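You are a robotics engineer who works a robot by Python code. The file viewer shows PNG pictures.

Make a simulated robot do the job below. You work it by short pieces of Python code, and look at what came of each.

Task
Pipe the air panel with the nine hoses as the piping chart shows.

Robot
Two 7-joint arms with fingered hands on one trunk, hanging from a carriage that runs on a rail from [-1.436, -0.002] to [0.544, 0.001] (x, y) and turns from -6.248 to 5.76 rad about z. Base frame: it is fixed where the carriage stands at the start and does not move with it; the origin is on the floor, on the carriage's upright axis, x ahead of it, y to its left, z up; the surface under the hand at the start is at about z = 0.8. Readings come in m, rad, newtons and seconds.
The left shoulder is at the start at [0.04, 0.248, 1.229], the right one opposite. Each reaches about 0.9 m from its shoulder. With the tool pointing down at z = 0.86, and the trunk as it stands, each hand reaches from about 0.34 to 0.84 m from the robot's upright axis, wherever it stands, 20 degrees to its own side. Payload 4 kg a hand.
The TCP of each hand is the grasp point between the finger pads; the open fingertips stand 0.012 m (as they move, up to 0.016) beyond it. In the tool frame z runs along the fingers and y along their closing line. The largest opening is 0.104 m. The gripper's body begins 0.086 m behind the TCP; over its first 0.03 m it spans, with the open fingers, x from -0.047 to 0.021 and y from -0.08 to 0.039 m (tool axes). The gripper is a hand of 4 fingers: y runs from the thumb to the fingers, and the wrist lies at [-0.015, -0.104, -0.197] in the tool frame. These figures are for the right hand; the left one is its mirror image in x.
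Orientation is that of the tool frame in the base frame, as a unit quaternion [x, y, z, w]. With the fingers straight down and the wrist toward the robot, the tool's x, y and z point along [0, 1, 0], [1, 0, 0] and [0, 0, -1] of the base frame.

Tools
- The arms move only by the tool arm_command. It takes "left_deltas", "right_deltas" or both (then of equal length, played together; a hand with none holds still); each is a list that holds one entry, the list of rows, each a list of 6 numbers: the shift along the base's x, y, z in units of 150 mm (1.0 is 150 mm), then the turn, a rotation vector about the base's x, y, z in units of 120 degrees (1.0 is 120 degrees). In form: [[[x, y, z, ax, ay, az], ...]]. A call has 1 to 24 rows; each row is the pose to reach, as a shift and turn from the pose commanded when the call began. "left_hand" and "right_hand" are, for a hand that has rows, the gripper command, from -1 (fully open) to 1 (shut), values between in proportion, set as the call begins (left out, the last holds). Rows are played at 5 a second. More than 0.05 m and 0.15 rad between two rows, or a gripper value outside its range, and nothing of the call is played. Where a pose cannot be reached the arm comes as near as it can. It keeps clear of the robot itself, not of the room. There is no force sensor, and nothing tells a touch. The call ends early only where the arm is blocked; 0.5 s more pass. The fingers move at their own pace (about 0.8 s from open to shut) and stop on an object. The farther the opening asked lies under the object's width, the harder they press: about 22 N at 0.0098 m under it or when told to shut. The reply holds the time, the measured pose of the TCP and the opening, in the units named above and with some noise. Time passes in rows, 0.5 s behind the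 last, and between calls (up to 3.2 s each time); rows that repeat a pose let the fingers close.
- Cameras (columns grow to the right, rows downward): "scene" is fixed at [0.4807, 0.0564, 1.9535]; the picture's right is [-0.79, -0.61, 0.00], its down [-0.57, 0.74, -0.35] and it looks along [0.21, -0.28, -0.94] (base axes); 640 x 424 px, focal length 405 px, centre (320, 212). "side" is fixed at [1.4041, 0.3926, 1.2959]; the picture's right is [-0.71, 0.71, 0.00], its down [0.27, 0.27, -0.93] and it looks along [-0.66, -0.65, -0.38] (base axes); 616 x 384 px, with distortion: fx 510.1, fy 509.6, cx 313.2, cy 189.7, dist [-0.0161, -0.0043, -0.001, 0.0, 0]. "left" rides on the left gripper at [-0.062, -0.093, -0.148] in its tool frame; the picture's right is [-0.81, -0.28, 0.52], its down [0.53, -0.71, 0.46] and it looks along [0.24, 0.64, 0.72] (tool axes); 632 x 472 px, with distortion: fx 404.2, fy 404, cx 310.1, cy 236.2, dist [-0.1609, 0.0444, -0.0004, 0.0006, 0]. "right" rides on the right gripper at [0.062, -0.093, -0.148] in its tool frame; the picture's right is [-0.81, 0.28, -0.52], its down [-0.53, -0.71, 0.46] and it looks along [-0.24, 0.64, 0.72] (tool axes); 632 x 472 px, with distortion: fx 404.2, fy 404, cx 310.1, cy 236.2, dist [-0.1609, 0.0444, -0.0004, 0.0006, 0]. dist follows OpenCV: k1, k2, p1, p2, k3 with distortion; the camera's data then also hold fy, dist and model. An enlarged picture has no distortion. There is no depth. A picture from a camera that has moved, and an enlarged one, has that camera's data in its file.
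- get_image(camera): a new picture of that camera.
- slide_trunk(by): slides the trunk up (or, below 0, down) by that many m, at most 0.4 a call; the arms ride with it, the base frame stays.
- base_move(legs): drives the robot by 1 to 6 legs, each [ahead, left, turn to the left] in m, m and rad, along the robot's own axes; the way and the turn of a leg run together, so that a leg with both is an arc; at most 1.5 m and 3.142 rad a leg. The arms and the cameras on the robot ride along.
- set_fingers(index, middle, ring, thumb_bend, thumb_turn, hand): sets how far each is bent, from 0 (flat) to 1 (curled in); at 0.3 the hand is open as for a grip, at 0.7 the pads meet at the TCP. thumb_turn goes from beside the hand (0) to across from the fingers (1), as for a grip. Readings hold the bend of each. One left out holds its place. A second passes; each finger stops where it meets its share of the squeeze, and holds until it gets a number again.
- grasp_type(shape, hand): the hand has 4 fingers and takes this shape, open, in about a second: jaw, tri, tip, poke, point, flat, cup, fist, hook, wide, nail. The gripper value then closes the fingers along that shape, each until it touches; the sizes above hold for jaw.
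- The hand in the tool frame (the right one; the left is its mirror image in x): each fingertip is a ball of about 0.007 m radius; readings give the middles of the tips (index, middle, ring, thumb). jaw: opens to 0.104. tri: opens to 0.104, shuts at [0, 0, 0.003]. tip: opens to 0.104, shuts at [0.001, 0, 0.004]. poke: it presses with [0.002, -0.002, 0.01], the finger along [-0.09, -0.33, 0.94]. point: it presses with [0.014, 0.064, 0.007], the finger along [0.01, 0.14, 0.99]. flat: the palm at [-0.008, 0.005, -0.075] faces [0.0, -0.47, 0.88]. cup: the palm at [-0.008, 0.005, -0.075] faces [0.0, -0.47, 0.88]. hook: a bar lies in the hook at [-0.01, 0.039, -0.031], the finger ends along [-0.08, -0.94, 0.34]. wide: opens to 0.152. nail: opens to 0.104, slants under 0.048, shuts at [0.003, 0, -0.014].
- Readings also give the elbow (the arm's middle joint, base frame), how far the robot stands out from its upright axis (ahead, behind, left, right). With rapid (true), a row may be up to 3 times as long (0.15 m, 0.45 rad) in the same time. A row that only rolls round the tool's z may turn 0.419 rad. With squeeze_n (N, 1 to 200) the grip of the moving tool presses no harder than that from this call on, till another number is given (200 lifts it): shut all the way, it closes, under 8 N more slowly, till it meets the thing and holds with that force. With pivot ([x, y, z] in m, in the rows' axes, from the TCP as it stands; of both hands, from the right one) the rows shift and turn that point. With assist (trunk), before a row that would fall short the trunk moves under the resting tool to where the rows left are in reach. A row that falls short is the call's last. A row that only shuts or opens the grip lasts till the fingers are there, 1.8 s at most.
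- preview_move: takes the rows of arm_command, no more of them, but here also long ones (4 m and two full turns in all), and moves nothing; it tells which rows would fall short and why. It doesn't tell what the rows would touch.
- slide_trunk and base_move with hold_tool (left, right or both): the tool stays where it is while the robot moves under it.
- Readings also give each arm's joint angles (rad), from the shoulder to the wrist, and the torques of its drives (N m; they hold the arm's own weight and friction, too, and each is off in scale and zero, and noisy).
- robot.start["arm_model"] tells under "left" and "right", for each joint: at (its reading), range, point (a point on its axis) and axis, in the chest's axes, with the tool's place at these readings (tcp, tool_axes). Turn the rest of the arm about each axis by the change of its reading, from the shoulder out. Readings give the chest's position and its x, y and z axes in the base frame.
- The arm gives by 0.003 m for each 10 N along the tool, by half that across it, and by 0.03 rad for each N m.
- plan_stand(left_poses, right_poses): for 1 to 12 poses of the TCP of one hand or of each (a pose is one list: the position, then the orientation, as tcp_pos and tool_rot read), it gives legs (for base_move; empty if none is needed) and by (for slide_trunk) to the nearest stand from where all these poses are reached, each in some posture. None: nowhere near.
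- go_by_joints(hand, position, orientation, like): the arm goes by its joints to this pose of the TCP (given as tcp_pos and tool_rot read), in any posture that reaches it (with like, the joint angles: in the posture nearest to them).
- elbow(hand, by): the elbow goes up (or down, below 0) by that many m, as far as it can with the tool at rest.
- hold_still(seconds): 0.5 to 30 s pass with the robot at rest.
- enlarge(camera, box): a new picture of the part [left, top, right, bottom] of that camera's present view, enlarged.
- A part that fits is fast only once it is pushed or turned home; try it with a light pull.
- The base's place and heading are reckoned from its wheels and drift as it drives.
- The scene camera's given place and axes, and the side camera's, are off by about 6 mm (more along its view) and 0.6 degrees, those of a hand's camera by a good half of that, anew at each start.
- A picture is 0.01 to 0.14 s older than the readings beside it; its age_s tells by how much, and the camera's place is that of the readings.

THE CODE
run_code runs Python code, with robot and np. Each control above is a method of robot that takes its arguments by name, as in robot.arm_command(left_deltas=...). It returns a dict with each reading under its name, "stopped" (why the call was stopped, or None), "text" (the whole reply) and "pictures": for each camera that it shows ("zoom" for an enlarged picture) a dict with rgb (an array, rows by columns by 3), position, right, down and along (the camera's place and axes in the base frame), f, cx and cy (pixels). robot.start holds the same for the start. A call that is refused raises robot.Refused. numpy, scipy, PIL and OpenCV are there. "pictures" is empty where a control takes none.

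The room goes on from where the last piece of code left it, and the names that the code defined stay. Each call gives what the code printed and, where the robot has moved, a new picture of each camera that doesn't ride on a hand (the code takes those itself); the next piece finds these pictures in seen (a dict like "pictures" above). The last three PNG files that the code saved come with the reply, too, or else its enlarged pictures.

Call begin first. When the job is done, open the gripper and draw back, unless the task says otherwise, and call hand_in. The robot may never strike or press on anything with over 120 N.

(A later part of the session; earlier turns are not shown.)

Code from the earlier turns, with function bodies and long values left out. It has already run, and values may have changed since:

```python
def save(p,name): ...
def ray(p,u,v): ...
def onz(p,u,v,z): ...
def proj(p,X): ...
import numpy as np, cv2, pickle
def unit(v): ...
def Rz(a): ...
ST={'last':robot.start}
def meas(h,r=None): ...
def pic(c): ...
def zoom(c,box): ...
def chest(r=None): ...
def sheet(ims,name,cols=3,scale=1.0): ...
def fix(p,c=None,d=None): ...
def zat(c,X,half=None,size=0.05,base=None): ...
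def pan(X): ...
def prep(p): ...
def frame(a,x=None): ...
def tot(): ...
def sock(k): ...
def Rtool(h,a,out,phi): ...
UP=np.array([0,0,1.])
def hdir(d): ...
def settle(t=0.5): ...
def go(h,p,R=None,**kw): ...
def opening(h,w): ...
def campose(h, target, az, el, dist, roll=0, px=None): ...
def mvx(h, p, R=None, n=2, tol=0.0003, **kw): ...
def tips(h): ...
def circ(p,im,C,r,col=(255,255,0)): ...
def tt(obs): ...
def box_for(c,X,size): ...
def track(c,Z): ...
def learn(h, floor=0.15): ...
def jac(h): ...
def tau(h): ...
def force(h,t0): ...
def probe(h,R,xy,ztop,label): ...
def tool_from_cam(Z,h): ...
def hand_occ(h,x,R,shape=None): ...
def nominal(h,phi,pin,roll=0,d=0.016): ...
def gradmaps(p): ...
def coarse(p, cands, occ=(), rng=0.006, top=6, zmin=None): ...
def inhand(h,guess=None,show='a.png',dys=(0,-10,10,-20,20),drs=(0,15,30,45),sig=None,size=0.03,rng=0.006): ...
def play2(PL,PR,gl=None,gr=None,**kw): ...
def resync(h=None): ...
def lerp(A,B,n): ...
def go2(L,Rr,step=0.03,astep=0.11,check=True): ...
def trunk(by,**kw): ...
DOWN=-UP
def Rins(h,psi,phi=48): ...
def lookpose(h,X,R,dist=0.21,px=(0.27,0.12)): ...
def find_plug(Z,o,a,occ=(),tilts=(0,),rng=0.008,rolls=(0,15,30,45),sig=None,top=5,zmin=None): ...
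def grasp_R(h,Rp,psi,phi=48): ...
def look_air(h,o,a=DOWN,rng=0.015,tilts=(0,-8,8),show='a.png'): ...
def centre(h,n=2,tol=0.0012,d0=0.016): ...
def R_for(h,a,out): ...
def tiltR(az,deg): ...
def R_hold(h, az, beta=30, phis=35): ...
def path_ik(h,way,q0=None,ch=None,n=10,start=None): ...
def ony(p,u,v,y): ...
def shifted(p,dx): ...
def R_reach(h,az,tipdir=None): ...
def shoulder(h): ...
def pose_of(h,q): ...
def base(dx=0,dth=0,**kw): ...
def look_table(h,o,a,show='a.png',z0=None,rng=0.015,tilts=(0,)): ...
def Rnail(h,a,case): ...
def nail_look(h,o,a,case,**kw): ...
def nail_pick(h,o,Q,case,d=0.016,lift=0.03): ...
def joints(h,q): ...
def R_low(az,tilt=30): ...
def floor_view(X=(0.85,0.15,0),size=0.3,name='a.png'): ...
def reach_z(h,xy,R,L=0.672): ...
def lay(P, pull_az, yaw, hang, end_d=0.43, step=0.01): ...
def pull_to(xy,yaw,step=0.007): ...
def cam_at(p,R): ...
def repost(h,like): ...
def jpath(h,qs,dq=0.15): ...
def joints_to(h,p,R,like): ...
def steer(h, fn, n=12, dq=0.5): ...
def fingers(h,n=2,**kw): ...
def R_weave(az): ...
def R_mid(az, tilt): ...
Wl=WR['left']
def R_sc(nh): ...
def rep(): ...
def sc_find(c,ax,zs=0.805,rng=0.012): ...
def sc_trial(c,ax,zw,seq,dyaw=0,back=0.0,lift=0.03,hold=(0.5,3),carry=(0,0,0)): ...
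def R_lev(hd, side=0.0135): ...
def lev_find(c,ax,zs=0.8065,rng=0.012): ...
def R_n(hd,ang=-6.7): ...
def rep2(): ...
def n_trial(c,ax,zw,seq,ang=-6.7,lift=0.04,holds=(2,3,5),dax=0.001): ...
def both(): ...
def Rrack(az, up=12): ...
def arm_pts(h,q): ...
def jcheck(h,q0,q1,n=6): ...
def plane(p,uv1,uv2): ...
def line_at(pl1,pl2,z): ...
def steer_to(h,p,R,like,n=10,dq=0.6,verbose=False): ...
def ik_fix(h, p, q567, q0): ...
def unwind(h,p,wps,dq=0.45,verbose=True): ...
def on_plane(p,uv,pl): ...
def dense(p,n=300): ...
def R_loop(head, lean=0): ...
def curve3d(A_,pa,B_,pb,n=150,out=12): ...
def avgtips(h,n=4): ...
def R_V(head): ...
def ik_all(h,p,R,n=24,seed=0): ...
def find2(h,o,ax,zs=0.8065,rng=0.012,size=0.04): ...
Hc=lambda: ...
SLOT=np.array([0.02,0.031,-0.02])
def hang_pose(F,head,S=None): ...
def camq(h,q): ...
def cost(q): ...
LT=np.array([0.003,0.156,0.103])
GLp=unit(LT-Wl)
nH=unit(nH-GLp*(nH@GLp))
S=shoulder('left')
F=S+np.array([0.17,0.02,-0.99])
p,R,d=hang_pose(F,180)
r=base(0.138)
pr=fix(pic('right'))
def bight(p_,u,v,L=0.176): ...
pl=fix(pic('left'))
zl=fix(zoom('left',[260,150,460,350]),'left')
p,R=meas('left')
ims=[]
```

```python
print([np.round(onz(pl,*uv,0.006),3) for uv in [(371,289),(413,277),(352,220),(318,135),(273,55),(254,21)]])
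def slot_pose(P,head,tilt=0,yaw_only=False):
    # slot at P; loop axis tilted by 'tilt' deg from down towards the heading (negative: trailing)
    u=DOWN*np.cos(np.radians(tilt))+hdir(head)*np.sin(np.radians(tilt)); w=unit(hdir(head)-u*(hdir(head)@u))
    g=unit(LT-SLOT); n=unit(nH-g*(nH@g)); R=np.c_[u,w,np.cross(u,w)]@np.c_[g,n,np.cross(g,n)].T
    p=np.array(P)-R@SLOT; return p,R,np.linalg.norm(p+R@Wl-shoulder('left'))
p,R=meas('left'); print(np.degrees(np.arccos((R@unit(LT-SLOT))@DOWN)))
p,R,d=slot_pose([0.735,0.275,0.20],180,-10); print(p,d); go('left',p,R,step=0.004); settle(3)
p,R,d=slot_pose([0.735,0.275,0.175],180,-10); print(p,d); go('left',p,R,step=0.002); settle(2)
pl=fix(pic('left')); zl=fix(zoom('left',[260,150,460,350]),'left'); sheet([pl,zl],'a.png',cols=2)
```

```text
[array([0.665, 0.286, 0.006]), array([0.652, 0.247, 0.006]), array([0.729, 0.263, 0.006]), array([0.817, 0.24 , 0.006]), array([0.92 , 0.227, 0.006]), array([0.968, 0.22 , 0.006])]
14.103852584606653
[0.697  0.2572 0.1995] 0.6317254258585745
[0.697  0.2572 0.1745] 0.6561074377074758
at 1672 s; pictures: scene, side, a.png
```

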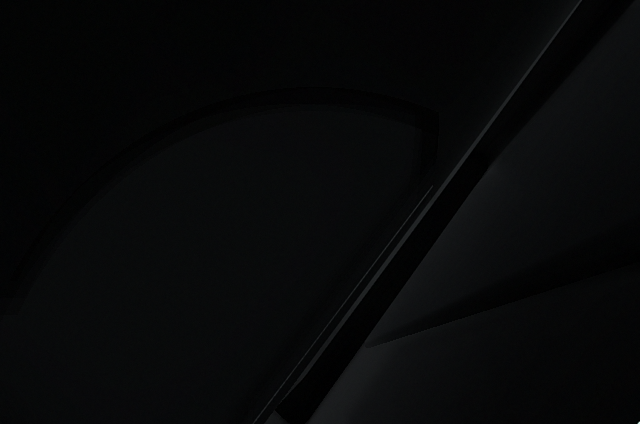

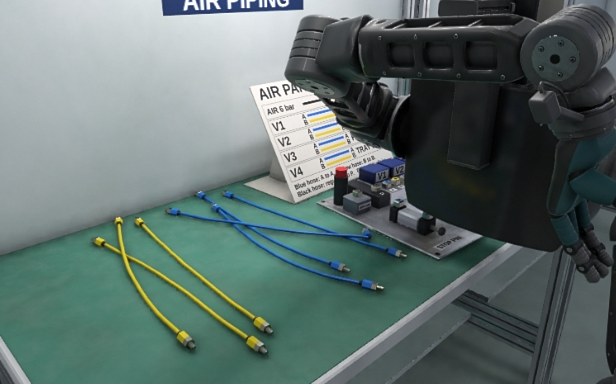

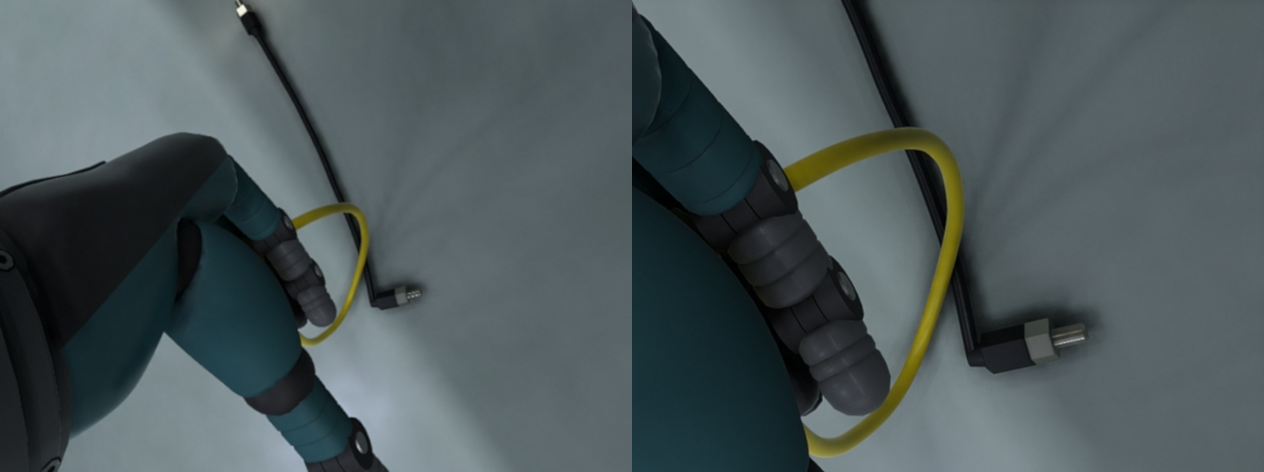

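```python
for uv in [(322,200),(315,260),(300,310),(280,370),(250,420),(200,452)]:
    print(uv,np.round(onz(zl,*uv,0.008),3),np.round(bight(zl,*uv,0.172),3))
print([np.round(onz(zl,*uv,0.005),3) for uv in [(345,358),(318,250),(280,140),(452,333)]])
p,R=meas('left'); print(p+R@SLOT, ST['last']['left_joint angles'], ST['last']['left_elbow'])
```

```text
(322, 200) [0.719 0.256 0.008] [0.719 0.257 0.005]
(315, 260) [0.703 0.272 0.008] [0.703 0.272 0.007]
(300, 310) [0.691 0.288 0.008] [0.691 0.287 0.01 ]
(280, 370) [0.676 0.309 0.008] [0.677 0.305 0.017]
(250, 420) [0.667 0.331 0.008] [0.668 0.323 0.025]
(200, 452) [0.667 0.357 0.008] [0.669 0.344 0.033]
[array([0.666, 0.286, 0.005]), array([0.705, 0.27 , 0.005]), array([0.747, 0.256, 0.005]), array([0.653, 0.247, 0.005])]
[0.7357 0.2747 0.1757] [0.372, 0.344, -1.991, 0.726, 0.536, -0.436, 1.401] [0.6856, 0.3328, 0.7338]
at 1672 s; pictures: none, as the robot has not moved
```

```python
def sgo(P,head,tilt=0,step=0.004,astep=0.05,wait=0.5):
    p,R,d=slot_pose(P,head,tilt)
    if d>0.676: print('too far',d); return None
    r=go('left',p,R,step=step,astep=astep); settle(wait); return r
def lookl(name='a.png',box=[230,130,480,380]):
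    global pl,zl
    pl=fix(pic('left')); zl=fix(zoom('left',box),'left'); sheet([pl,zl],name,cols=2)
sgo([0.735,0.275,0.19],180,-10)
sgo([0.74,0.265,0.19],135,-10,wait=3)
r=sgo([0.74,0.265,0.172],135,-10,step=0.002,wait=1); print(r['left_joint angles'],r['left_elbow'],chest()[0]); lookl()
```

```text
[0.414, 0.316, -2.183, 0.719, 0.342, -0.349, 0.984] [0.6941, 0.3258, 0.7382] [0.5413 0.0012 1.0347]
at 1688 s; pictures: scene, side, a.png
```

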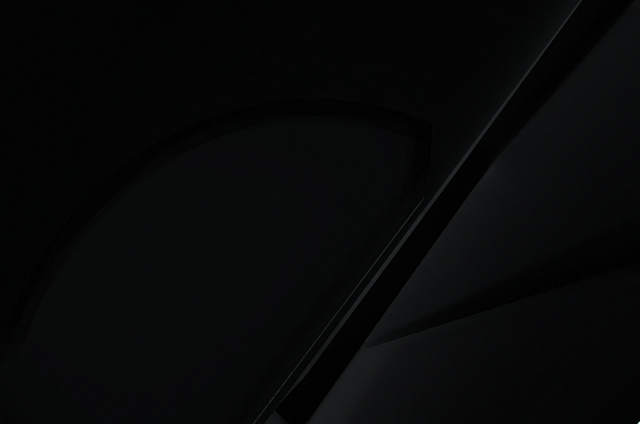

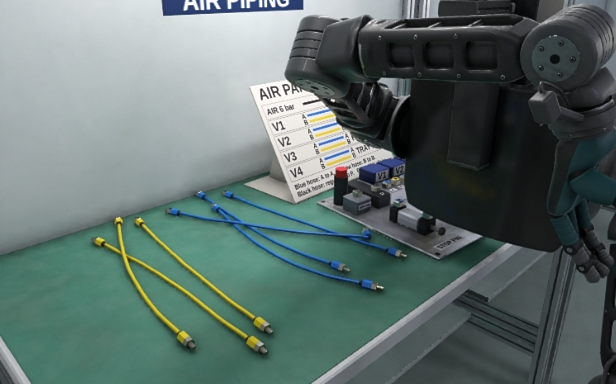

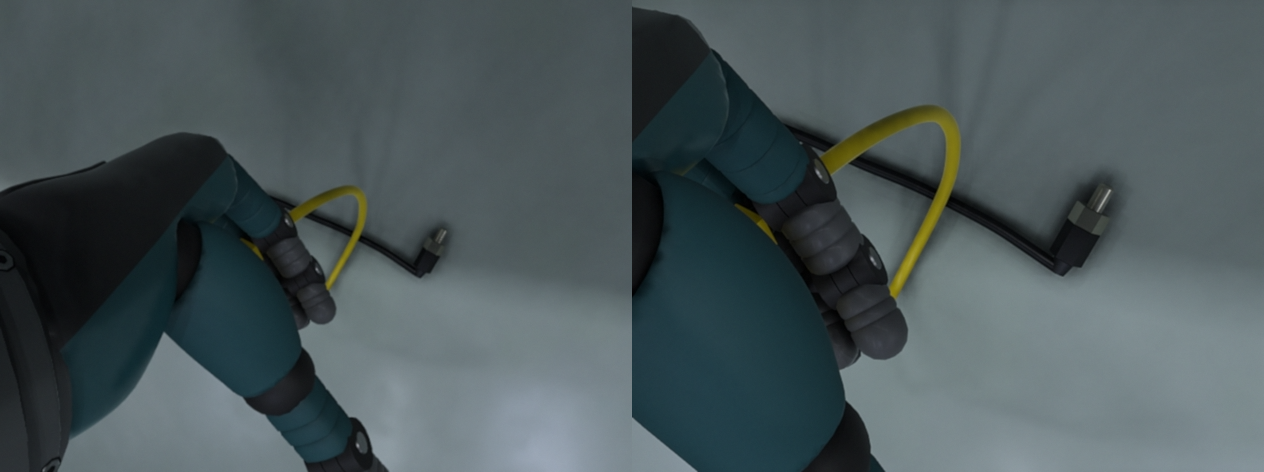

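```python
sgo([0.74,0.265,0.19],135,-10); trunk(1.025-chest()[0][2]); print(chest()[0])
sgo([0.735,0.245,0.19],135,-10,wait=3); sgo([0.735,0.245,0.168],135,-10,step=0.002)
ims=[zoom('left',[230,130,480,380])]
for P in [[0.715,0.252,0.155],[0.68,0.262,0.148],[0.65,0.268,0.145],[0.62,0.272,0.145],[0.59,0.274,0.145]]:
    sgo(P,135,-10,step=0.004); ims.append(zoom('left',[230,130,480,380]))
sheet(ims,'a.png',cols=3,scale=0.7)
```

```text
[0.5424 0.0004 1.0262]
at 1716 s; pictures: scene, side, a.png
```

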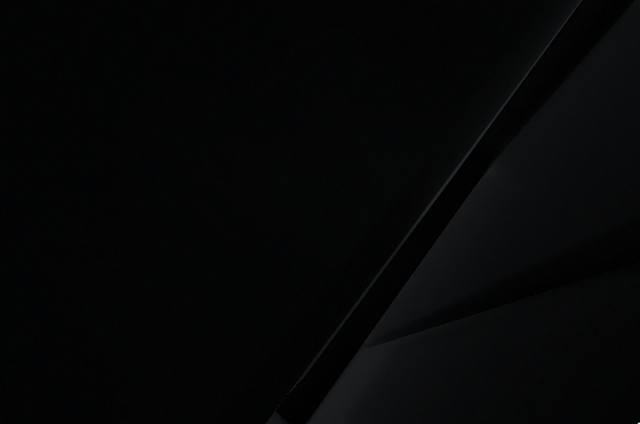

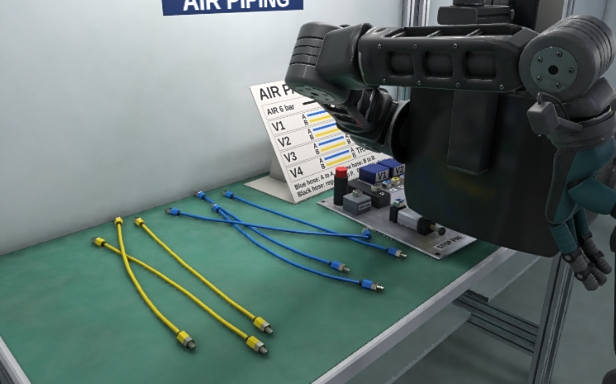

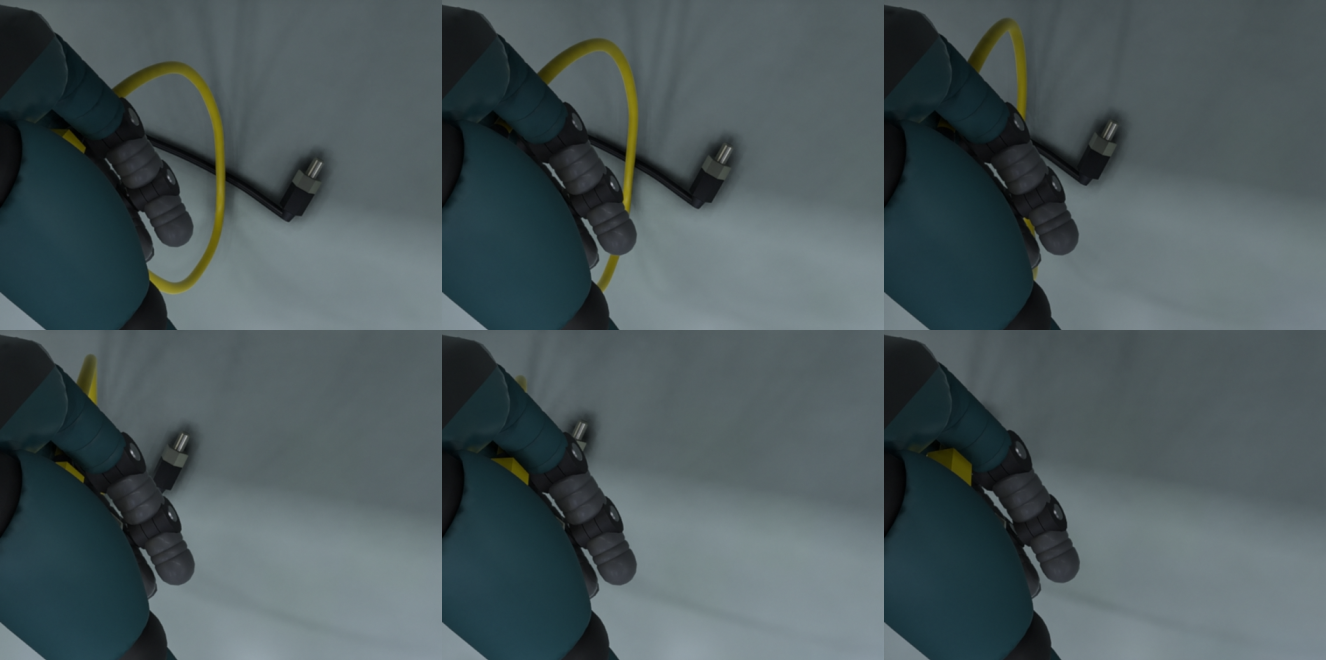

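```python
def lookr(X,size=0.13): return zat('right',X,size=size)
ims=[lookr([0.7,0.26,0.0])]
for P in [[0.56,0.274,0.145],[0.52,0.274,0.145],[0.48,0.274,0.147]]:
    sgo(P,140,-10,step=0.004); ims.append(lookr([0.66,0.26,0.0]))
sheet(ims,'a.png',cols=2)
```

```text
at 1728 s; pictures: scene, side, a.png
```

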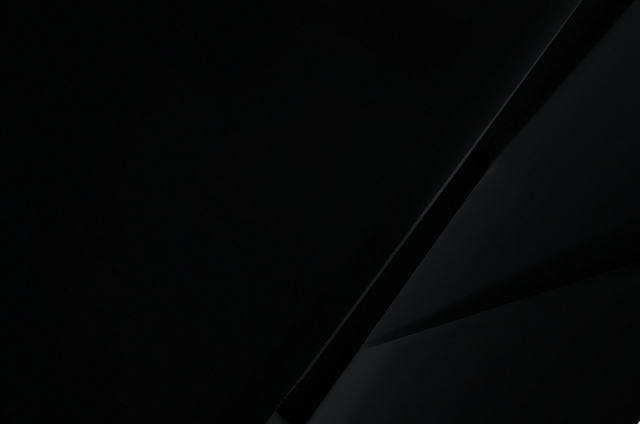

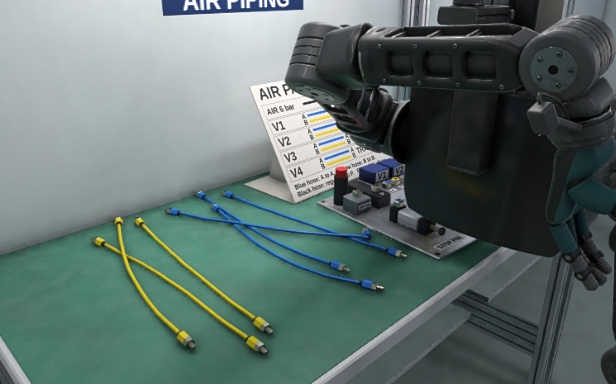

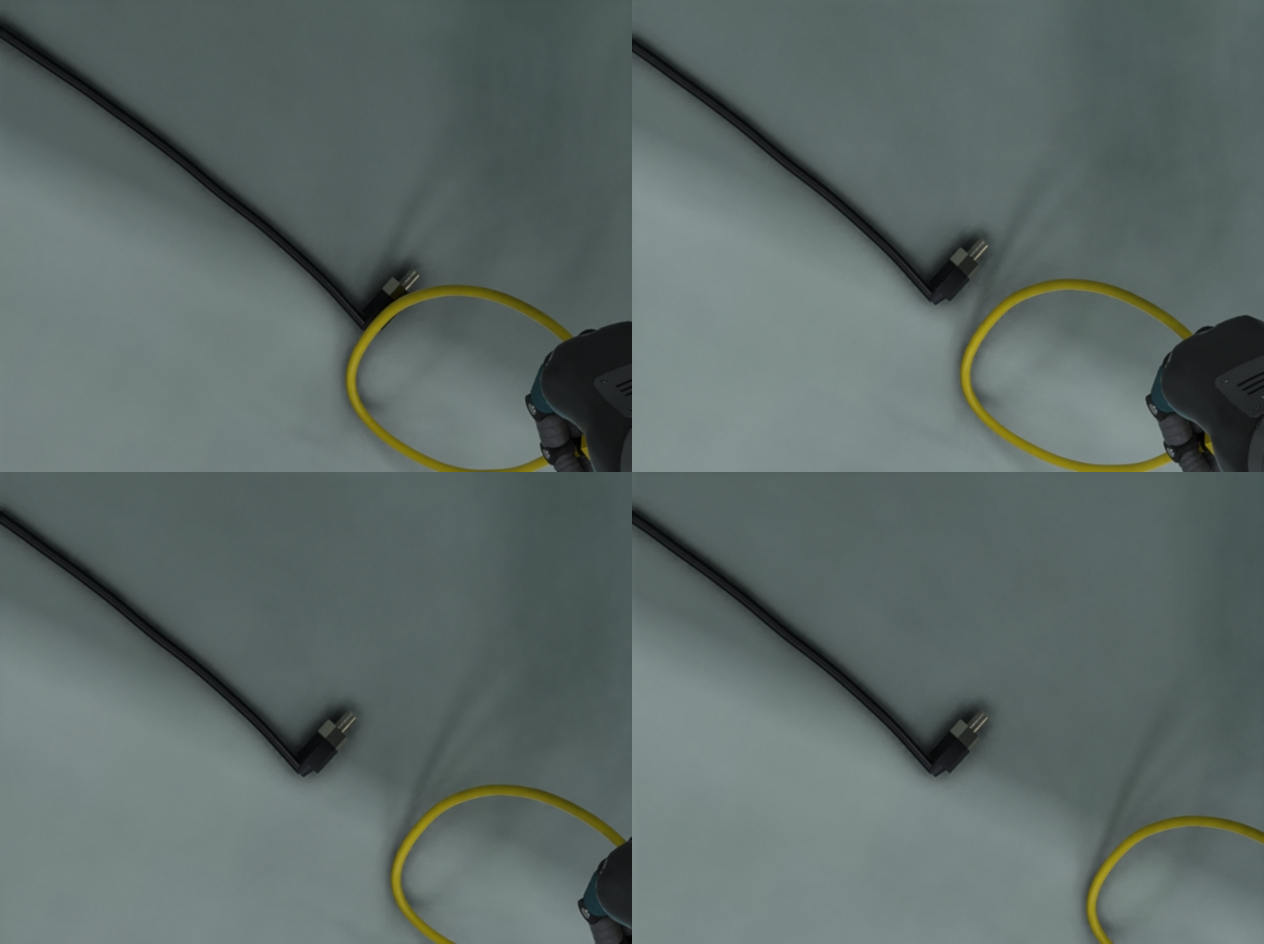

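```python
sgo([0.55,0.28,0.20],140,-10,step=0.006); sgo([0.58,0.28,0.27],140,0,step=0.008,wait=2)
ims=[]; Z=[]
for t in [0,20,40]:
    r=sgo([0.58,0.28,0.27],140,t,step=0.008,astep=0.025,wait=3); a=lookr([0.58,0.28,0.18],0.13); b=fix(pic('left')); Z.append((a,b,meas('left'))); print(r['left_joint angles'])
sheet([z[0] for z in Z]+[z[1] for z in Z],'a.png',cols=3,scale=0.8)
```

```text
[0.325, 0.717, -2.035, 1.506, 0.126, -0.885, 1.065]
[0.384, 0.559, -2.011, 1.356, 0.627, -1.086, 0.737]
[0.358, 0.344, -1.944, 1.014, 0.946, -1.319, 0.454]
at 1755 s; pictures: scene, side, a.png
```

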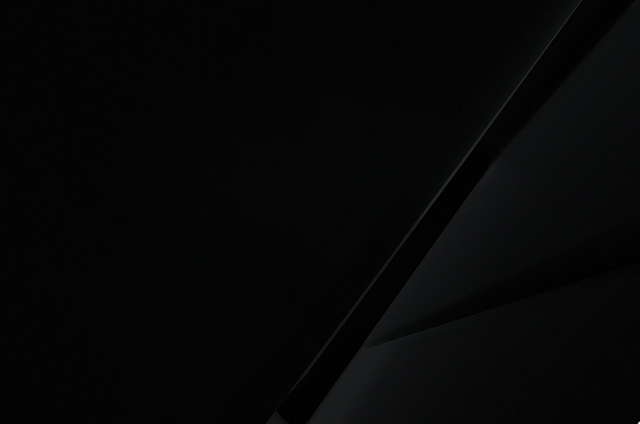

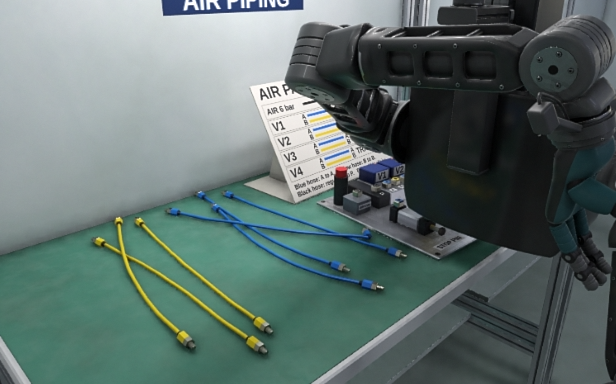

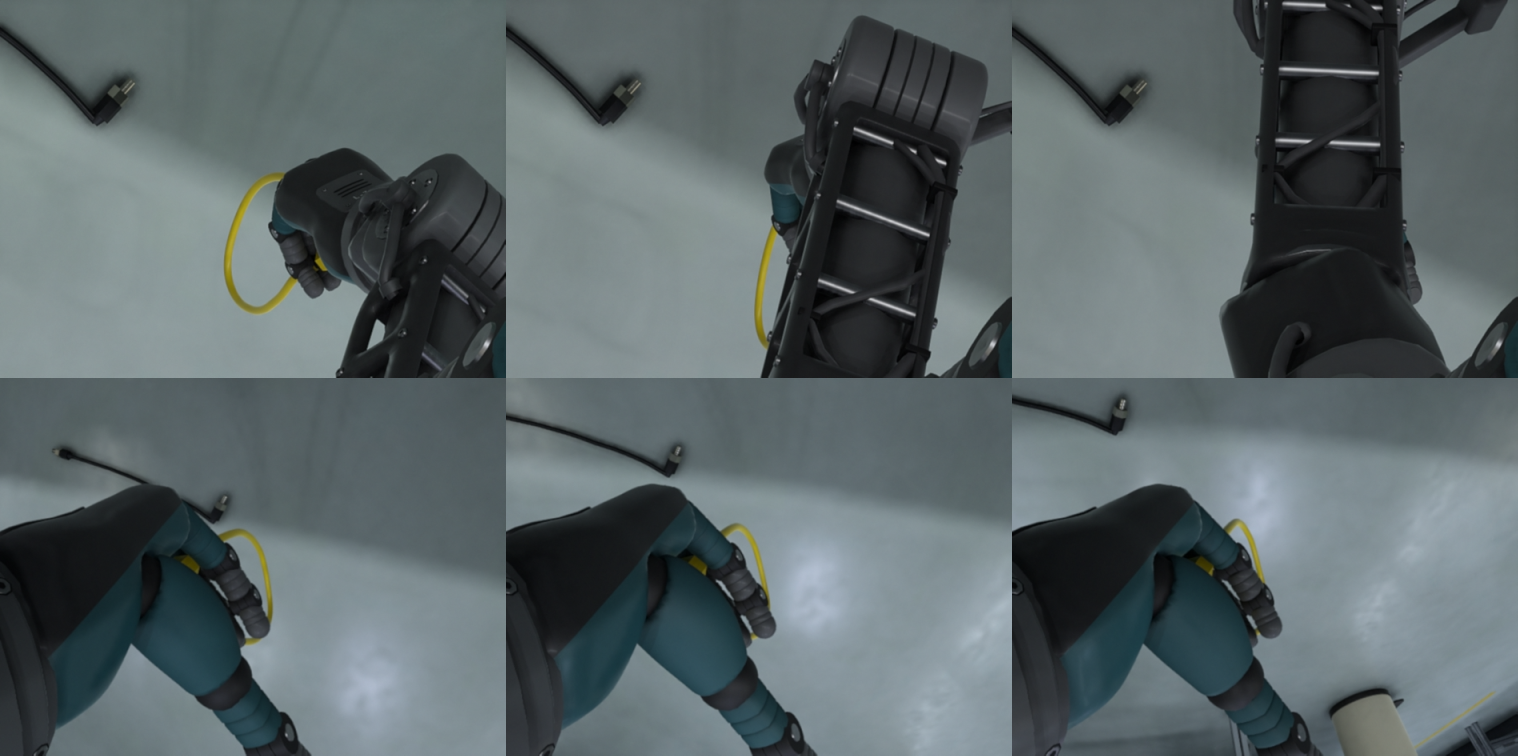

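```python
sgo([0.66,0.36,0.20],150,10,step=0.008,astep=0.04,wait=1)
sgo([0.64,0.36,0.17],150,10); 
r=sgo([0.60,0.35,0.152],150,10); r=sgo([0.52,0.35,0.150],150,10); print(r['left_joint angles'],chest()[0])
zr=lookr([0.6,0.33,0.0],0.13); save(zr,'a.png')
```

```text
[0.07, 0.346, -1.913, 0.567, 0.569, -0.452, 0.757] [0.542  0.0014 1.0261]
at 1774 s; pictures: scene, side, a.png
```

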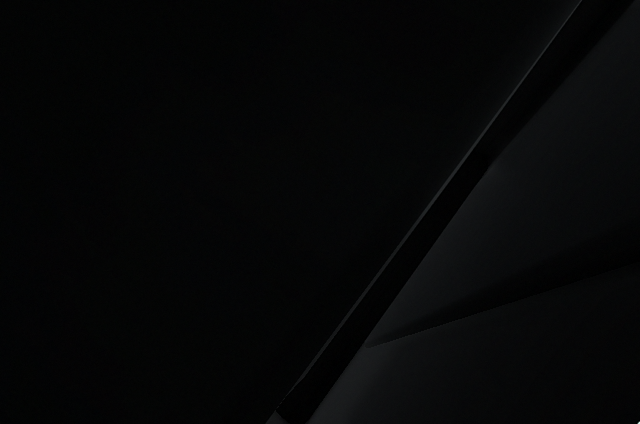

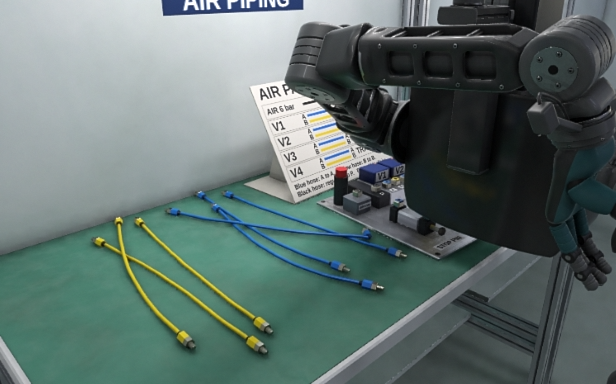

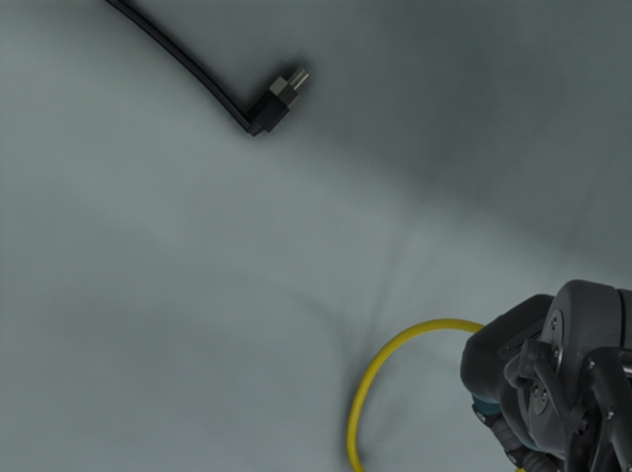

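```python
def omap(p,c,half=(0.16,0.12),z=0.004,res=0.0005,grid=0.05,pts=(),gain=1.5):
    xs=np.arange(c[0]-half[0],c[0]+half[0],res); ys=np.arange(c[1]+half[1],c[1]-half[1],-res)
    X,Y=np.meshgrid(xs,ys); uv=proj(p,np.c_[X.ravel(),Y.ravel(),np.full(X.size,z)]).astype(np.float32)
    im=cv2.remap(p['rgb'].astype(np.uint8),uv[:,0].reshape(X.shape),uv[:,1].reshape(X.shape),cv2.INTER_CUBIC)
    im=np.clip(im.astype(float)*gain,0,255).astype(np.uint8); ov=im.copy()
    for g in np.arange(np.ceil(xs[0]/grid)*grid,xs[-1],grid):
        u=int(round((g-xs[0])/res)); cv2.line(ov,(u,0),(u,im.shape[0]),(255,80,80),1); cv2.putText(im,'%.2f'%g,(u+2,12),0,0.4,(255,255,255),1); cv2.putText(ov,'%.2f'%g,(u+2,12),0,0.4,(255,255,255),1)
    for g in np.arange(np.ceil(ys[-1]/grid)*grid,ys[0],grid):
        v=int(round((ys[0]-g)/res)); cv2.line(ov,(0,v),(im.shape[1],v),(255,80,80),1); cv2.putText(im,'%.2f'%g,(2,v-2),0,0.4,(255,255,255),1); cv2.putText(ov,'%.2f'%g,(2,v-2),0,0.4,(255,255,255),1)
    im=cv2.addWeighted(im,0.7,ov,0.3,0)
    for P in pts: cv2.circle(im,(int((P[0]-xs[0])/res),int((ys[0]-P[1])/res)),4,(255,0,255),1)
    return im
def slotw():
    p,R=meas('left'); return p+R@SLOT
def fmap(c,half=(0.16,0.12),cam='right',res=0.0005,**kw):
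    z=zat(cam,[c[0],c[1],0],size=max(half)*1.0); return omap(z,c,half,res=res,pts=[slotw()],**kw)
sheet([fmap((0.6,0.33))],'a.png')
```

```text
at 1776 s; pictures: a.png
```

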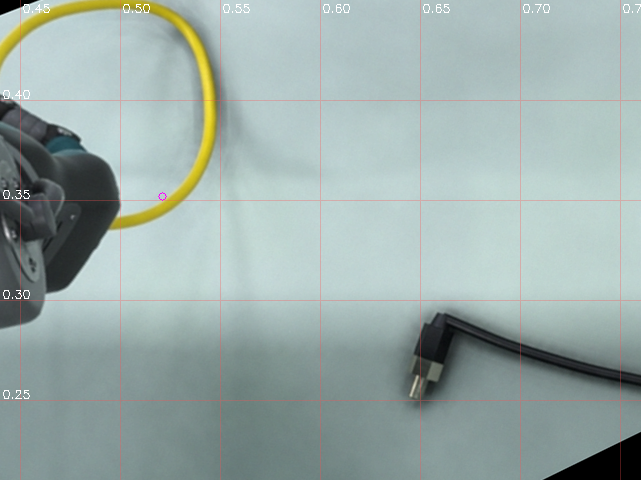

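```python
sgo([0.53,0.35,0.20],150,10); sgo([0.745,0.215,0.20],150,10,step=0.008,wait=3)
sgo([0.745,0.215,0.172],150,10,step=0.003); ims=[fmap((0.68,0.27))]
for P in [[0.72,0.215,0.16],[0.68,0.215,0.152],[0.65,0.218,0.15],[0.62,0.22,0.15],[0.58,0.22,0.15]]:
    sgo(P,150,10,step=0.004); ims.append(fmap((0.66,0.27)))
sheet(ims,'a.png',cols=3,scale=0.75)
```

```text
too far 0.680971125270161
too far 0.6853254980608039
too far 0.6836796128675369
too far 0.6797283953563242
at 1805 s; pictures: scene, side, a.png
```

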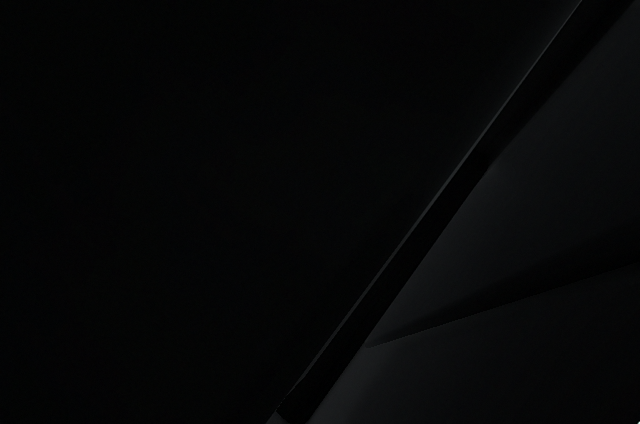

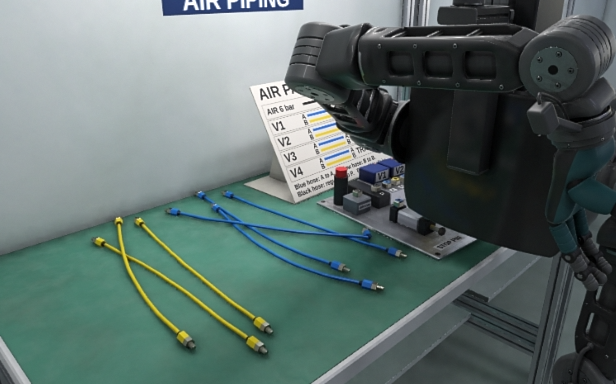

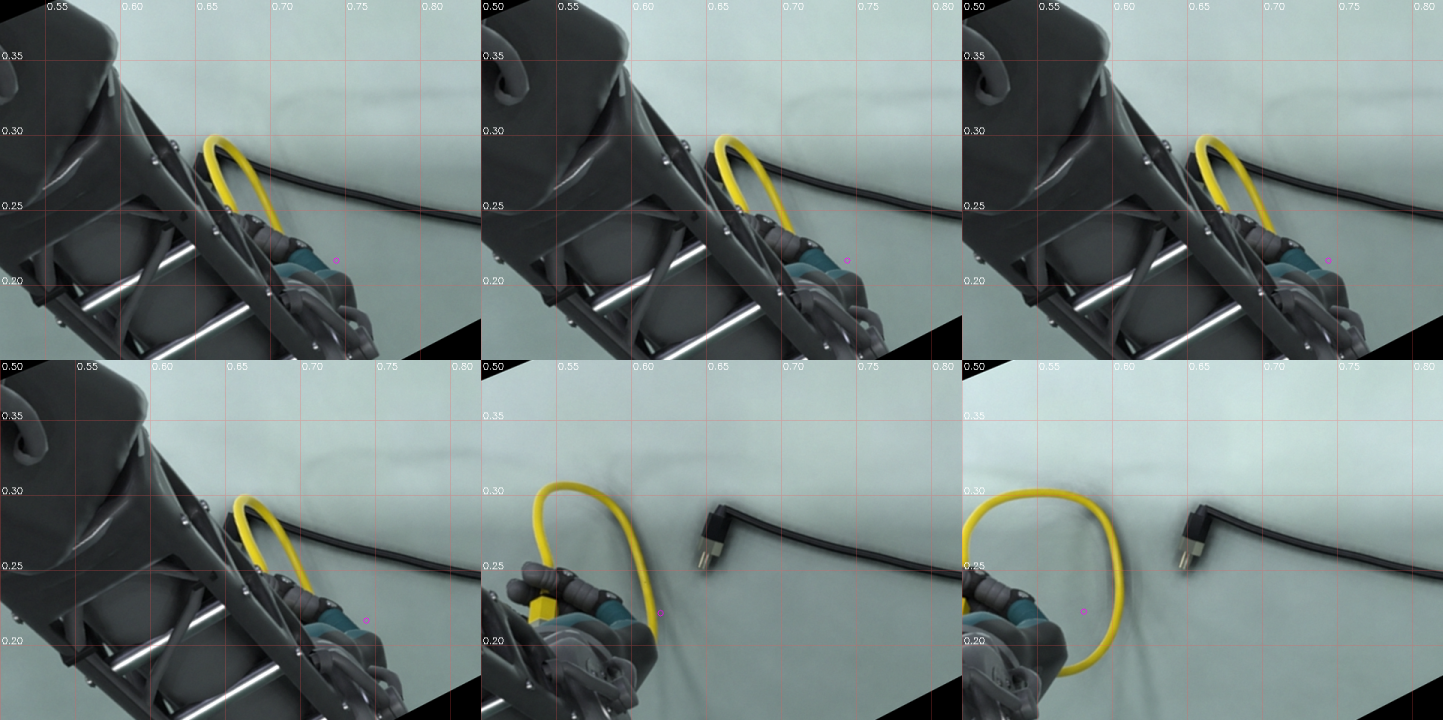

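```python
sgo([0.59,0.23,0.21],150,10)
r=base(0,-22); print(r['robot x, y, heading'],shoulder('left'),chest()[0])
sgo([0.76,0.225,0.20],150,0,step=0.008,wait=3)
sgo([0.76,0.225,0.172],150,0,step=0.003); ims=[fmap((0.68,0.27))]
for P,t in [([0.72,0.228,0.16],5),([0.68,0.232,0.152],10),([0.65,0.235,0.15],10),([0.62,0.237,0.15],10),([0.58,0.237,0.15],10)]:
    if sgo(P,150,t,step=0.004) is None: break
    ims.append(fmap((0.66,0.27)))
sheet(ims,'a.png',cols=3,scale=0.75)
```

```text
[0.54, 0.0011, -0.4] [0.675  0.2149 1.0255] [0.542  0.0015 1.0255]
at 1838 s; pictures: scene, side, a.png
```

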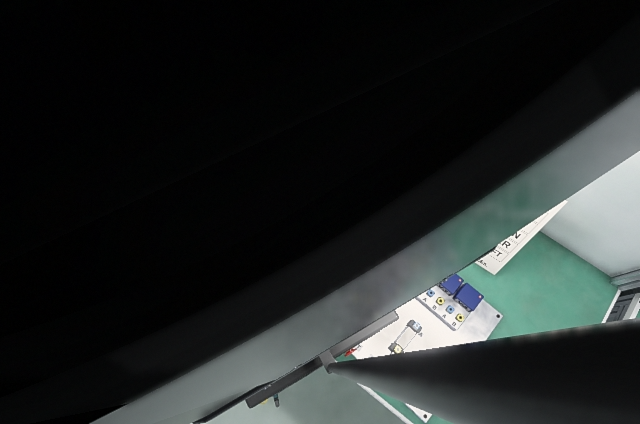

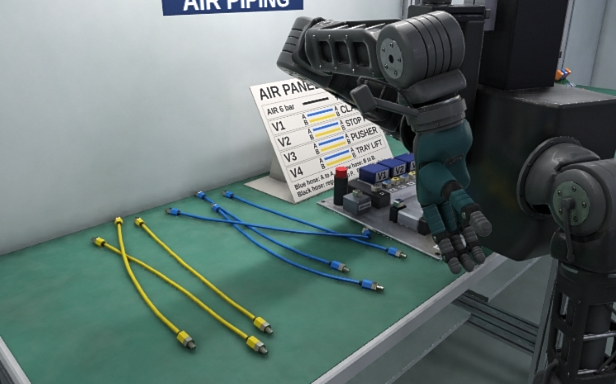

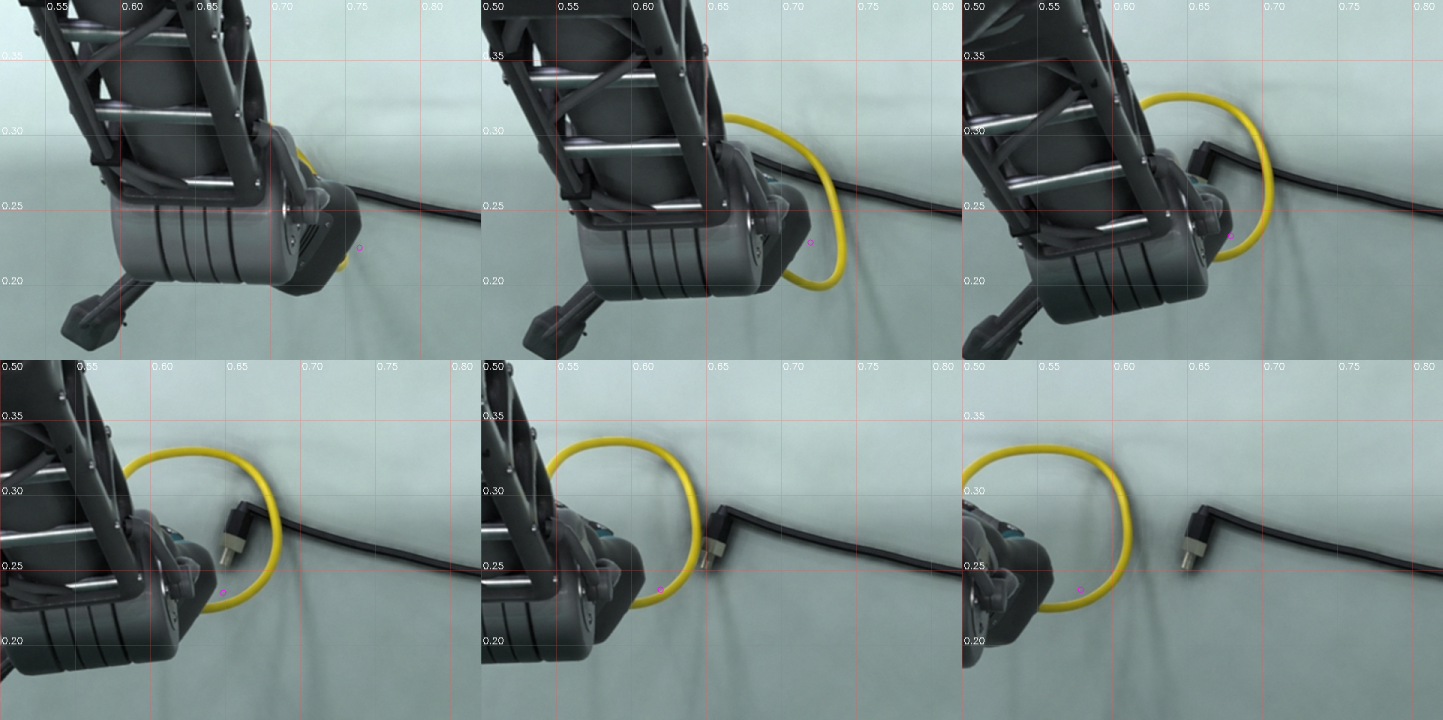

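```python
R0=slot_pose([0,0,0],150,10)[1]; aw=unit([-0.15,0.23,-1]); nw=unit(hdir(180)-aw*(aw@hdir(180))); GL=R0.T@aw; nL=R0.T@nw; print(GL,nL)
def lpose(P,psi,tilt=9,side=0,S=None):
    f=hdir(psi); l=hdir(psi+90); u=unit(DOWN+f*np.tan(np.radians(tilt))+l*np.tan(np.radians(side))); w=unit(f-u*(f@u))
    R=np.c_[u,w,np.cross(u,w)]@np.c_[GL,nL,np.cross(GL,nL)].T; p=np.array(P)-R@SLOT
    return p,R,np.linalg.norm(p+R@Wl-(shoulder('left') if S is None else S))
def cpose(Cxy,psi,z,tilt=9,side=0,S=None):
    # Cxy: wanted contact point of the bight when dragging; z: slot height
    P=np.r_[Cxy,z]+hdir(psi)*0.025-hdir(psi+90)*0.16*np.tan(np.radians(side)); return lpose(P,psi,tilt,side,S)
S45=np.array([0.542,0,1.022])+Rz(-45)@[0.04,0.2483,0]; print(S45)
for C,psi in [((0.87,0.275),260),((0.87,0.24),260),((0.85,0.17),240),((0.79,0.10),215),((0.70,0.07),190),((0.62,0.08),175)]:
    print(C,[[round(cpose(C,psi,0.15,t,s,S45)[2],3) for s in (-10,0,10,20)] for t in (0,9)])
```

```text
[0.0182 0.6586 0.7523] [-0.5859 -0.6027  0.5418]
[0.7459 0.1473 1.022 ]
(0.87, 0.275) [[np.float64(0.691), np.float64(0.672), np.float64(0.666), np.float64(0.673)], [np.float64(0.702), np.float64(0.684), np.float64(0.678), np.float64(0.684)]]
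(0.87, 0.24) [[np.float64(0.687), np.float64(0.667), np.float64(0.66), np.float64(0.667)], [np.float64(0.696), np.float64(0.677), np.float64(0.671), np.float64(0.677)]]
(0.85, 0.17) [[np.float64(0.675), np.float64(0.658), np.float64(0.654), np.float64(0.664)], [np.float64(0.683), np.float64(0.666), np.float64(0.662), np.float64(0.671)]]
(0.79, 0.1) [[np.float64(0.669), np.float64(0.654), np.float64(0.651), np.float64(0.662)], [np.float64(0.674), np.float64(0.659), np.float64(0.656), np.float64(0.667)]]
(0.7, 0.07) [[np.float64(0.674), np.float64(0.658), np.float64(0.655), np.float64(0.666)], [np.float64(0.675), np.float64(0.66), np.float64(0.657), np.float64(0.667)]]
(0.62, 0.08) [[np.float64(0.685), np.float64(0.669), np.float64(0.665), np.float64(0.674)], [np.float64(0.684), np.float64(0.667), np.float64(0.663), np.float64(0.673)]]
at 1838 s; pictures: none, as the robot has not moved
```

```python
S23=shoulder('left')-[0,0,0.004]
for C,psi in [((0.85,0.28),260),((0.85,0.24),260),((0.835,0.18),240),((0.78,0.11),215),((0.70,0.08),190),((0.62,0.08),175)]:
    print(C,[[float(round(cpose(C,psi,0.15,t,s,S23)[2],3)) for s in (0,5,10,15,20)] for t in (0,9)])
```

```text
(0.85, 0.28) [[0.676, 0.668, 0.664, 0.663, 0.665], [0.685, 0.678, 0.673, 0.672, 0.674]]
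(0.85, 0.24) [[0.674, 0.666, 0.661, 0.66, 0.662], [0.681, 0.674, 0.669, 0.667, 0.669]]
(0.835, 0.18) [[0.671, 0.663, 0.659, 0.658, 0.661], [0.678, 0.671, 0.666, 0.665, 0.667]]
(0.78, 0.11) [[0.667, 0.661, 0.657, 0.656, 0.66], [0.673, 0.667, 0.663, 0.662, 0.665]]
(0.7, 0.08) [[0.665, 0.659, 0.656, 0.656, 0.659], [0.67, 0.664, 0.66, 0.66, 0.663]]
(0.62, 0.08) [[0.668, 0.662, 0.658, 0.658, 0.662], [0.671, 0.664, 0.661, 0.66, 0.664]]
at 1838 s; pictures: none, as the robot has not moved
```

```python
def cgo(C,psi,z=0.15,tilt=9,side=12,step=0.005,astep=0.05,wait=0.5):
    p,R,d=cpose(C,psi,z,tilt,side)
    if d>0.6745: p=p+UP*(d-0.6745)*1.04; print('raised by',round(d-0.6745,4))
    r=go('left',p,R,step=step,astep=astep)
    if r is None or r['bad']: raise RuntimeError('arm')
    if wait: settle(wait)
    return r
sgo([0.59,0.24,0.21],150,10)
r=cgo((0.85,0.32),260,0.205,0,12,step=0.008,wait=3); print(r['left_joint angles'],r['left_elbow'],chest()[0])
cgo((0.85,0.32),260,0.175,0,12,step=0.003); ims=[fmap((0.82,0.23),(0.2,0.15),res=0.0007)]
for C,z,t in [((0.847,0.29),0.158,5),((0.843,0.26),0.15,9),((0.84,0.23),0.15,9),((0.835,0.20),0.15,9)]:
    r=cgo(C,260,z,t,12,step=0.004); ims.append(fmap((0.82,0.23),(0.2,0.15),res=0.0007))
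print(r['left_joint angles'],r['left_elbow'],chest()[0]); sheet(ims,'a.png',cols=3,scale=0.85)
```

```text
[-0.204, 0.696, -0.984, 1.038, 0.082, -0.229, 2.213] [0.7122, 0.4028, 0.7604] [0.5415 0.0007 1.0241]
[0.012, 0.353, -1.183, 0.56, 0.182, 0.007, 2.185] [0.7224, 0.2875, 0.7089] [0.5415 0.0007 1.0241]
at 1869 s; pictures: scene, side, a.png
```

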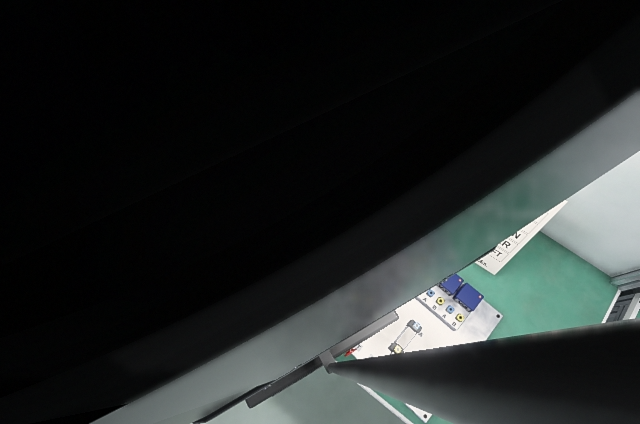

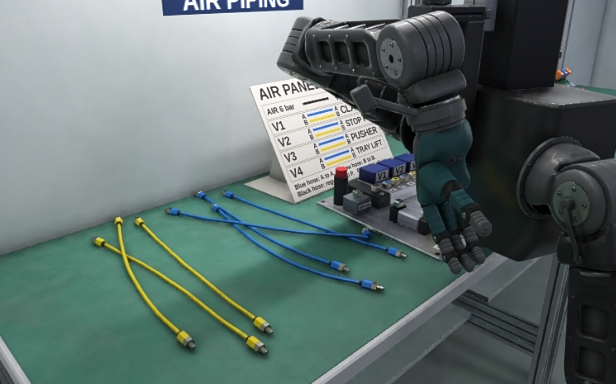

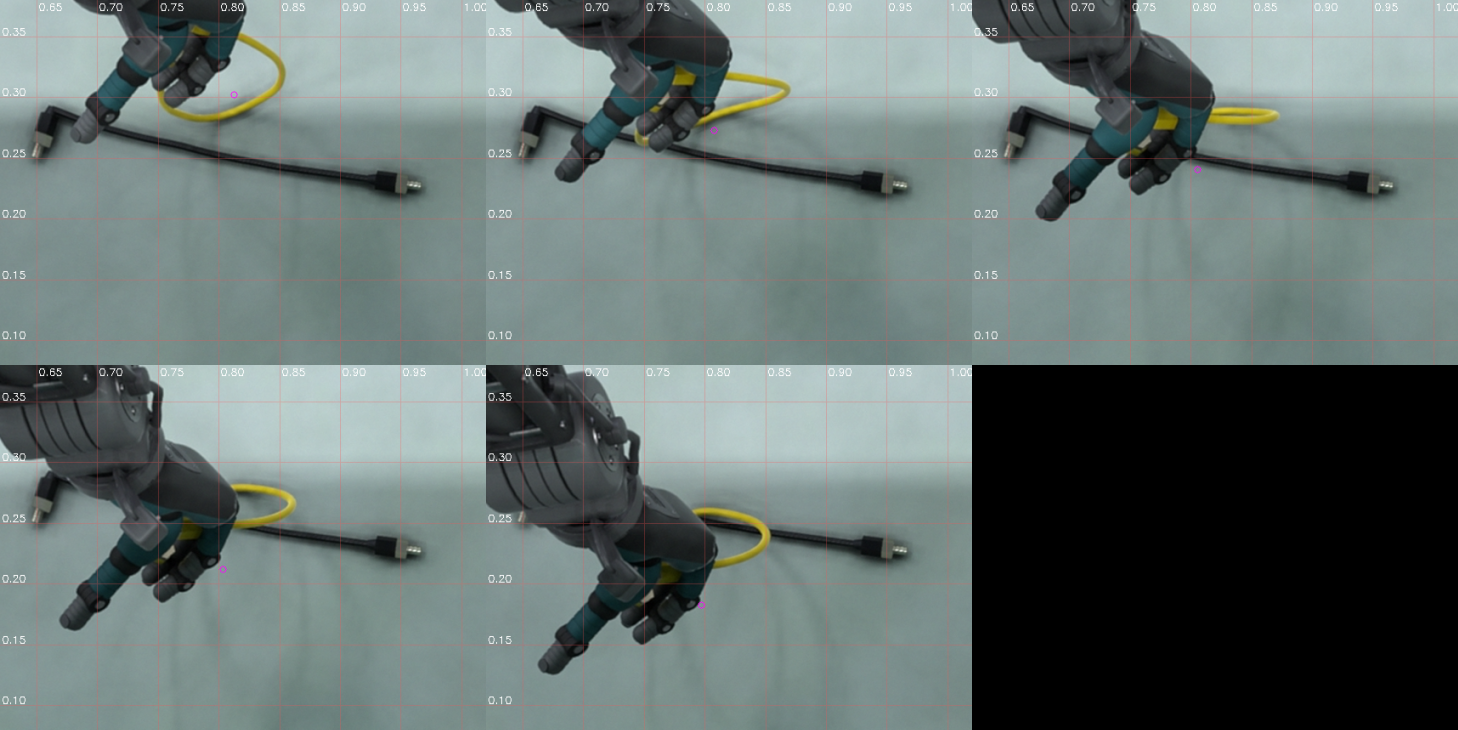

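```python
ims=[]
for C,z,t in [((0.84,0.18),0.145,12),((0.84,0.16),0.145,14),((0.835,0.135),0.145,14)]:
    r=cgo(C,260,z,t,12,step=0.003); ims.append(fmap((0.82,0.2),(0.2,0.15),res=0.0007))
print(r['left_joint angles'],r['left_elbow'],chest()[0]); sheet(ims,'a.png',cols=3,scale=0.85)
```

```text
raised by 0.0018
raised by 0.0017
[0.096, 0.222, -1.307, 0.405, 0.216, 0.101, 2.244] [0.7266, 0.2377, 0.7046] [0.5415 0.0008 1.0241]
at 1879 s; pictures: scene, side, a.png
```

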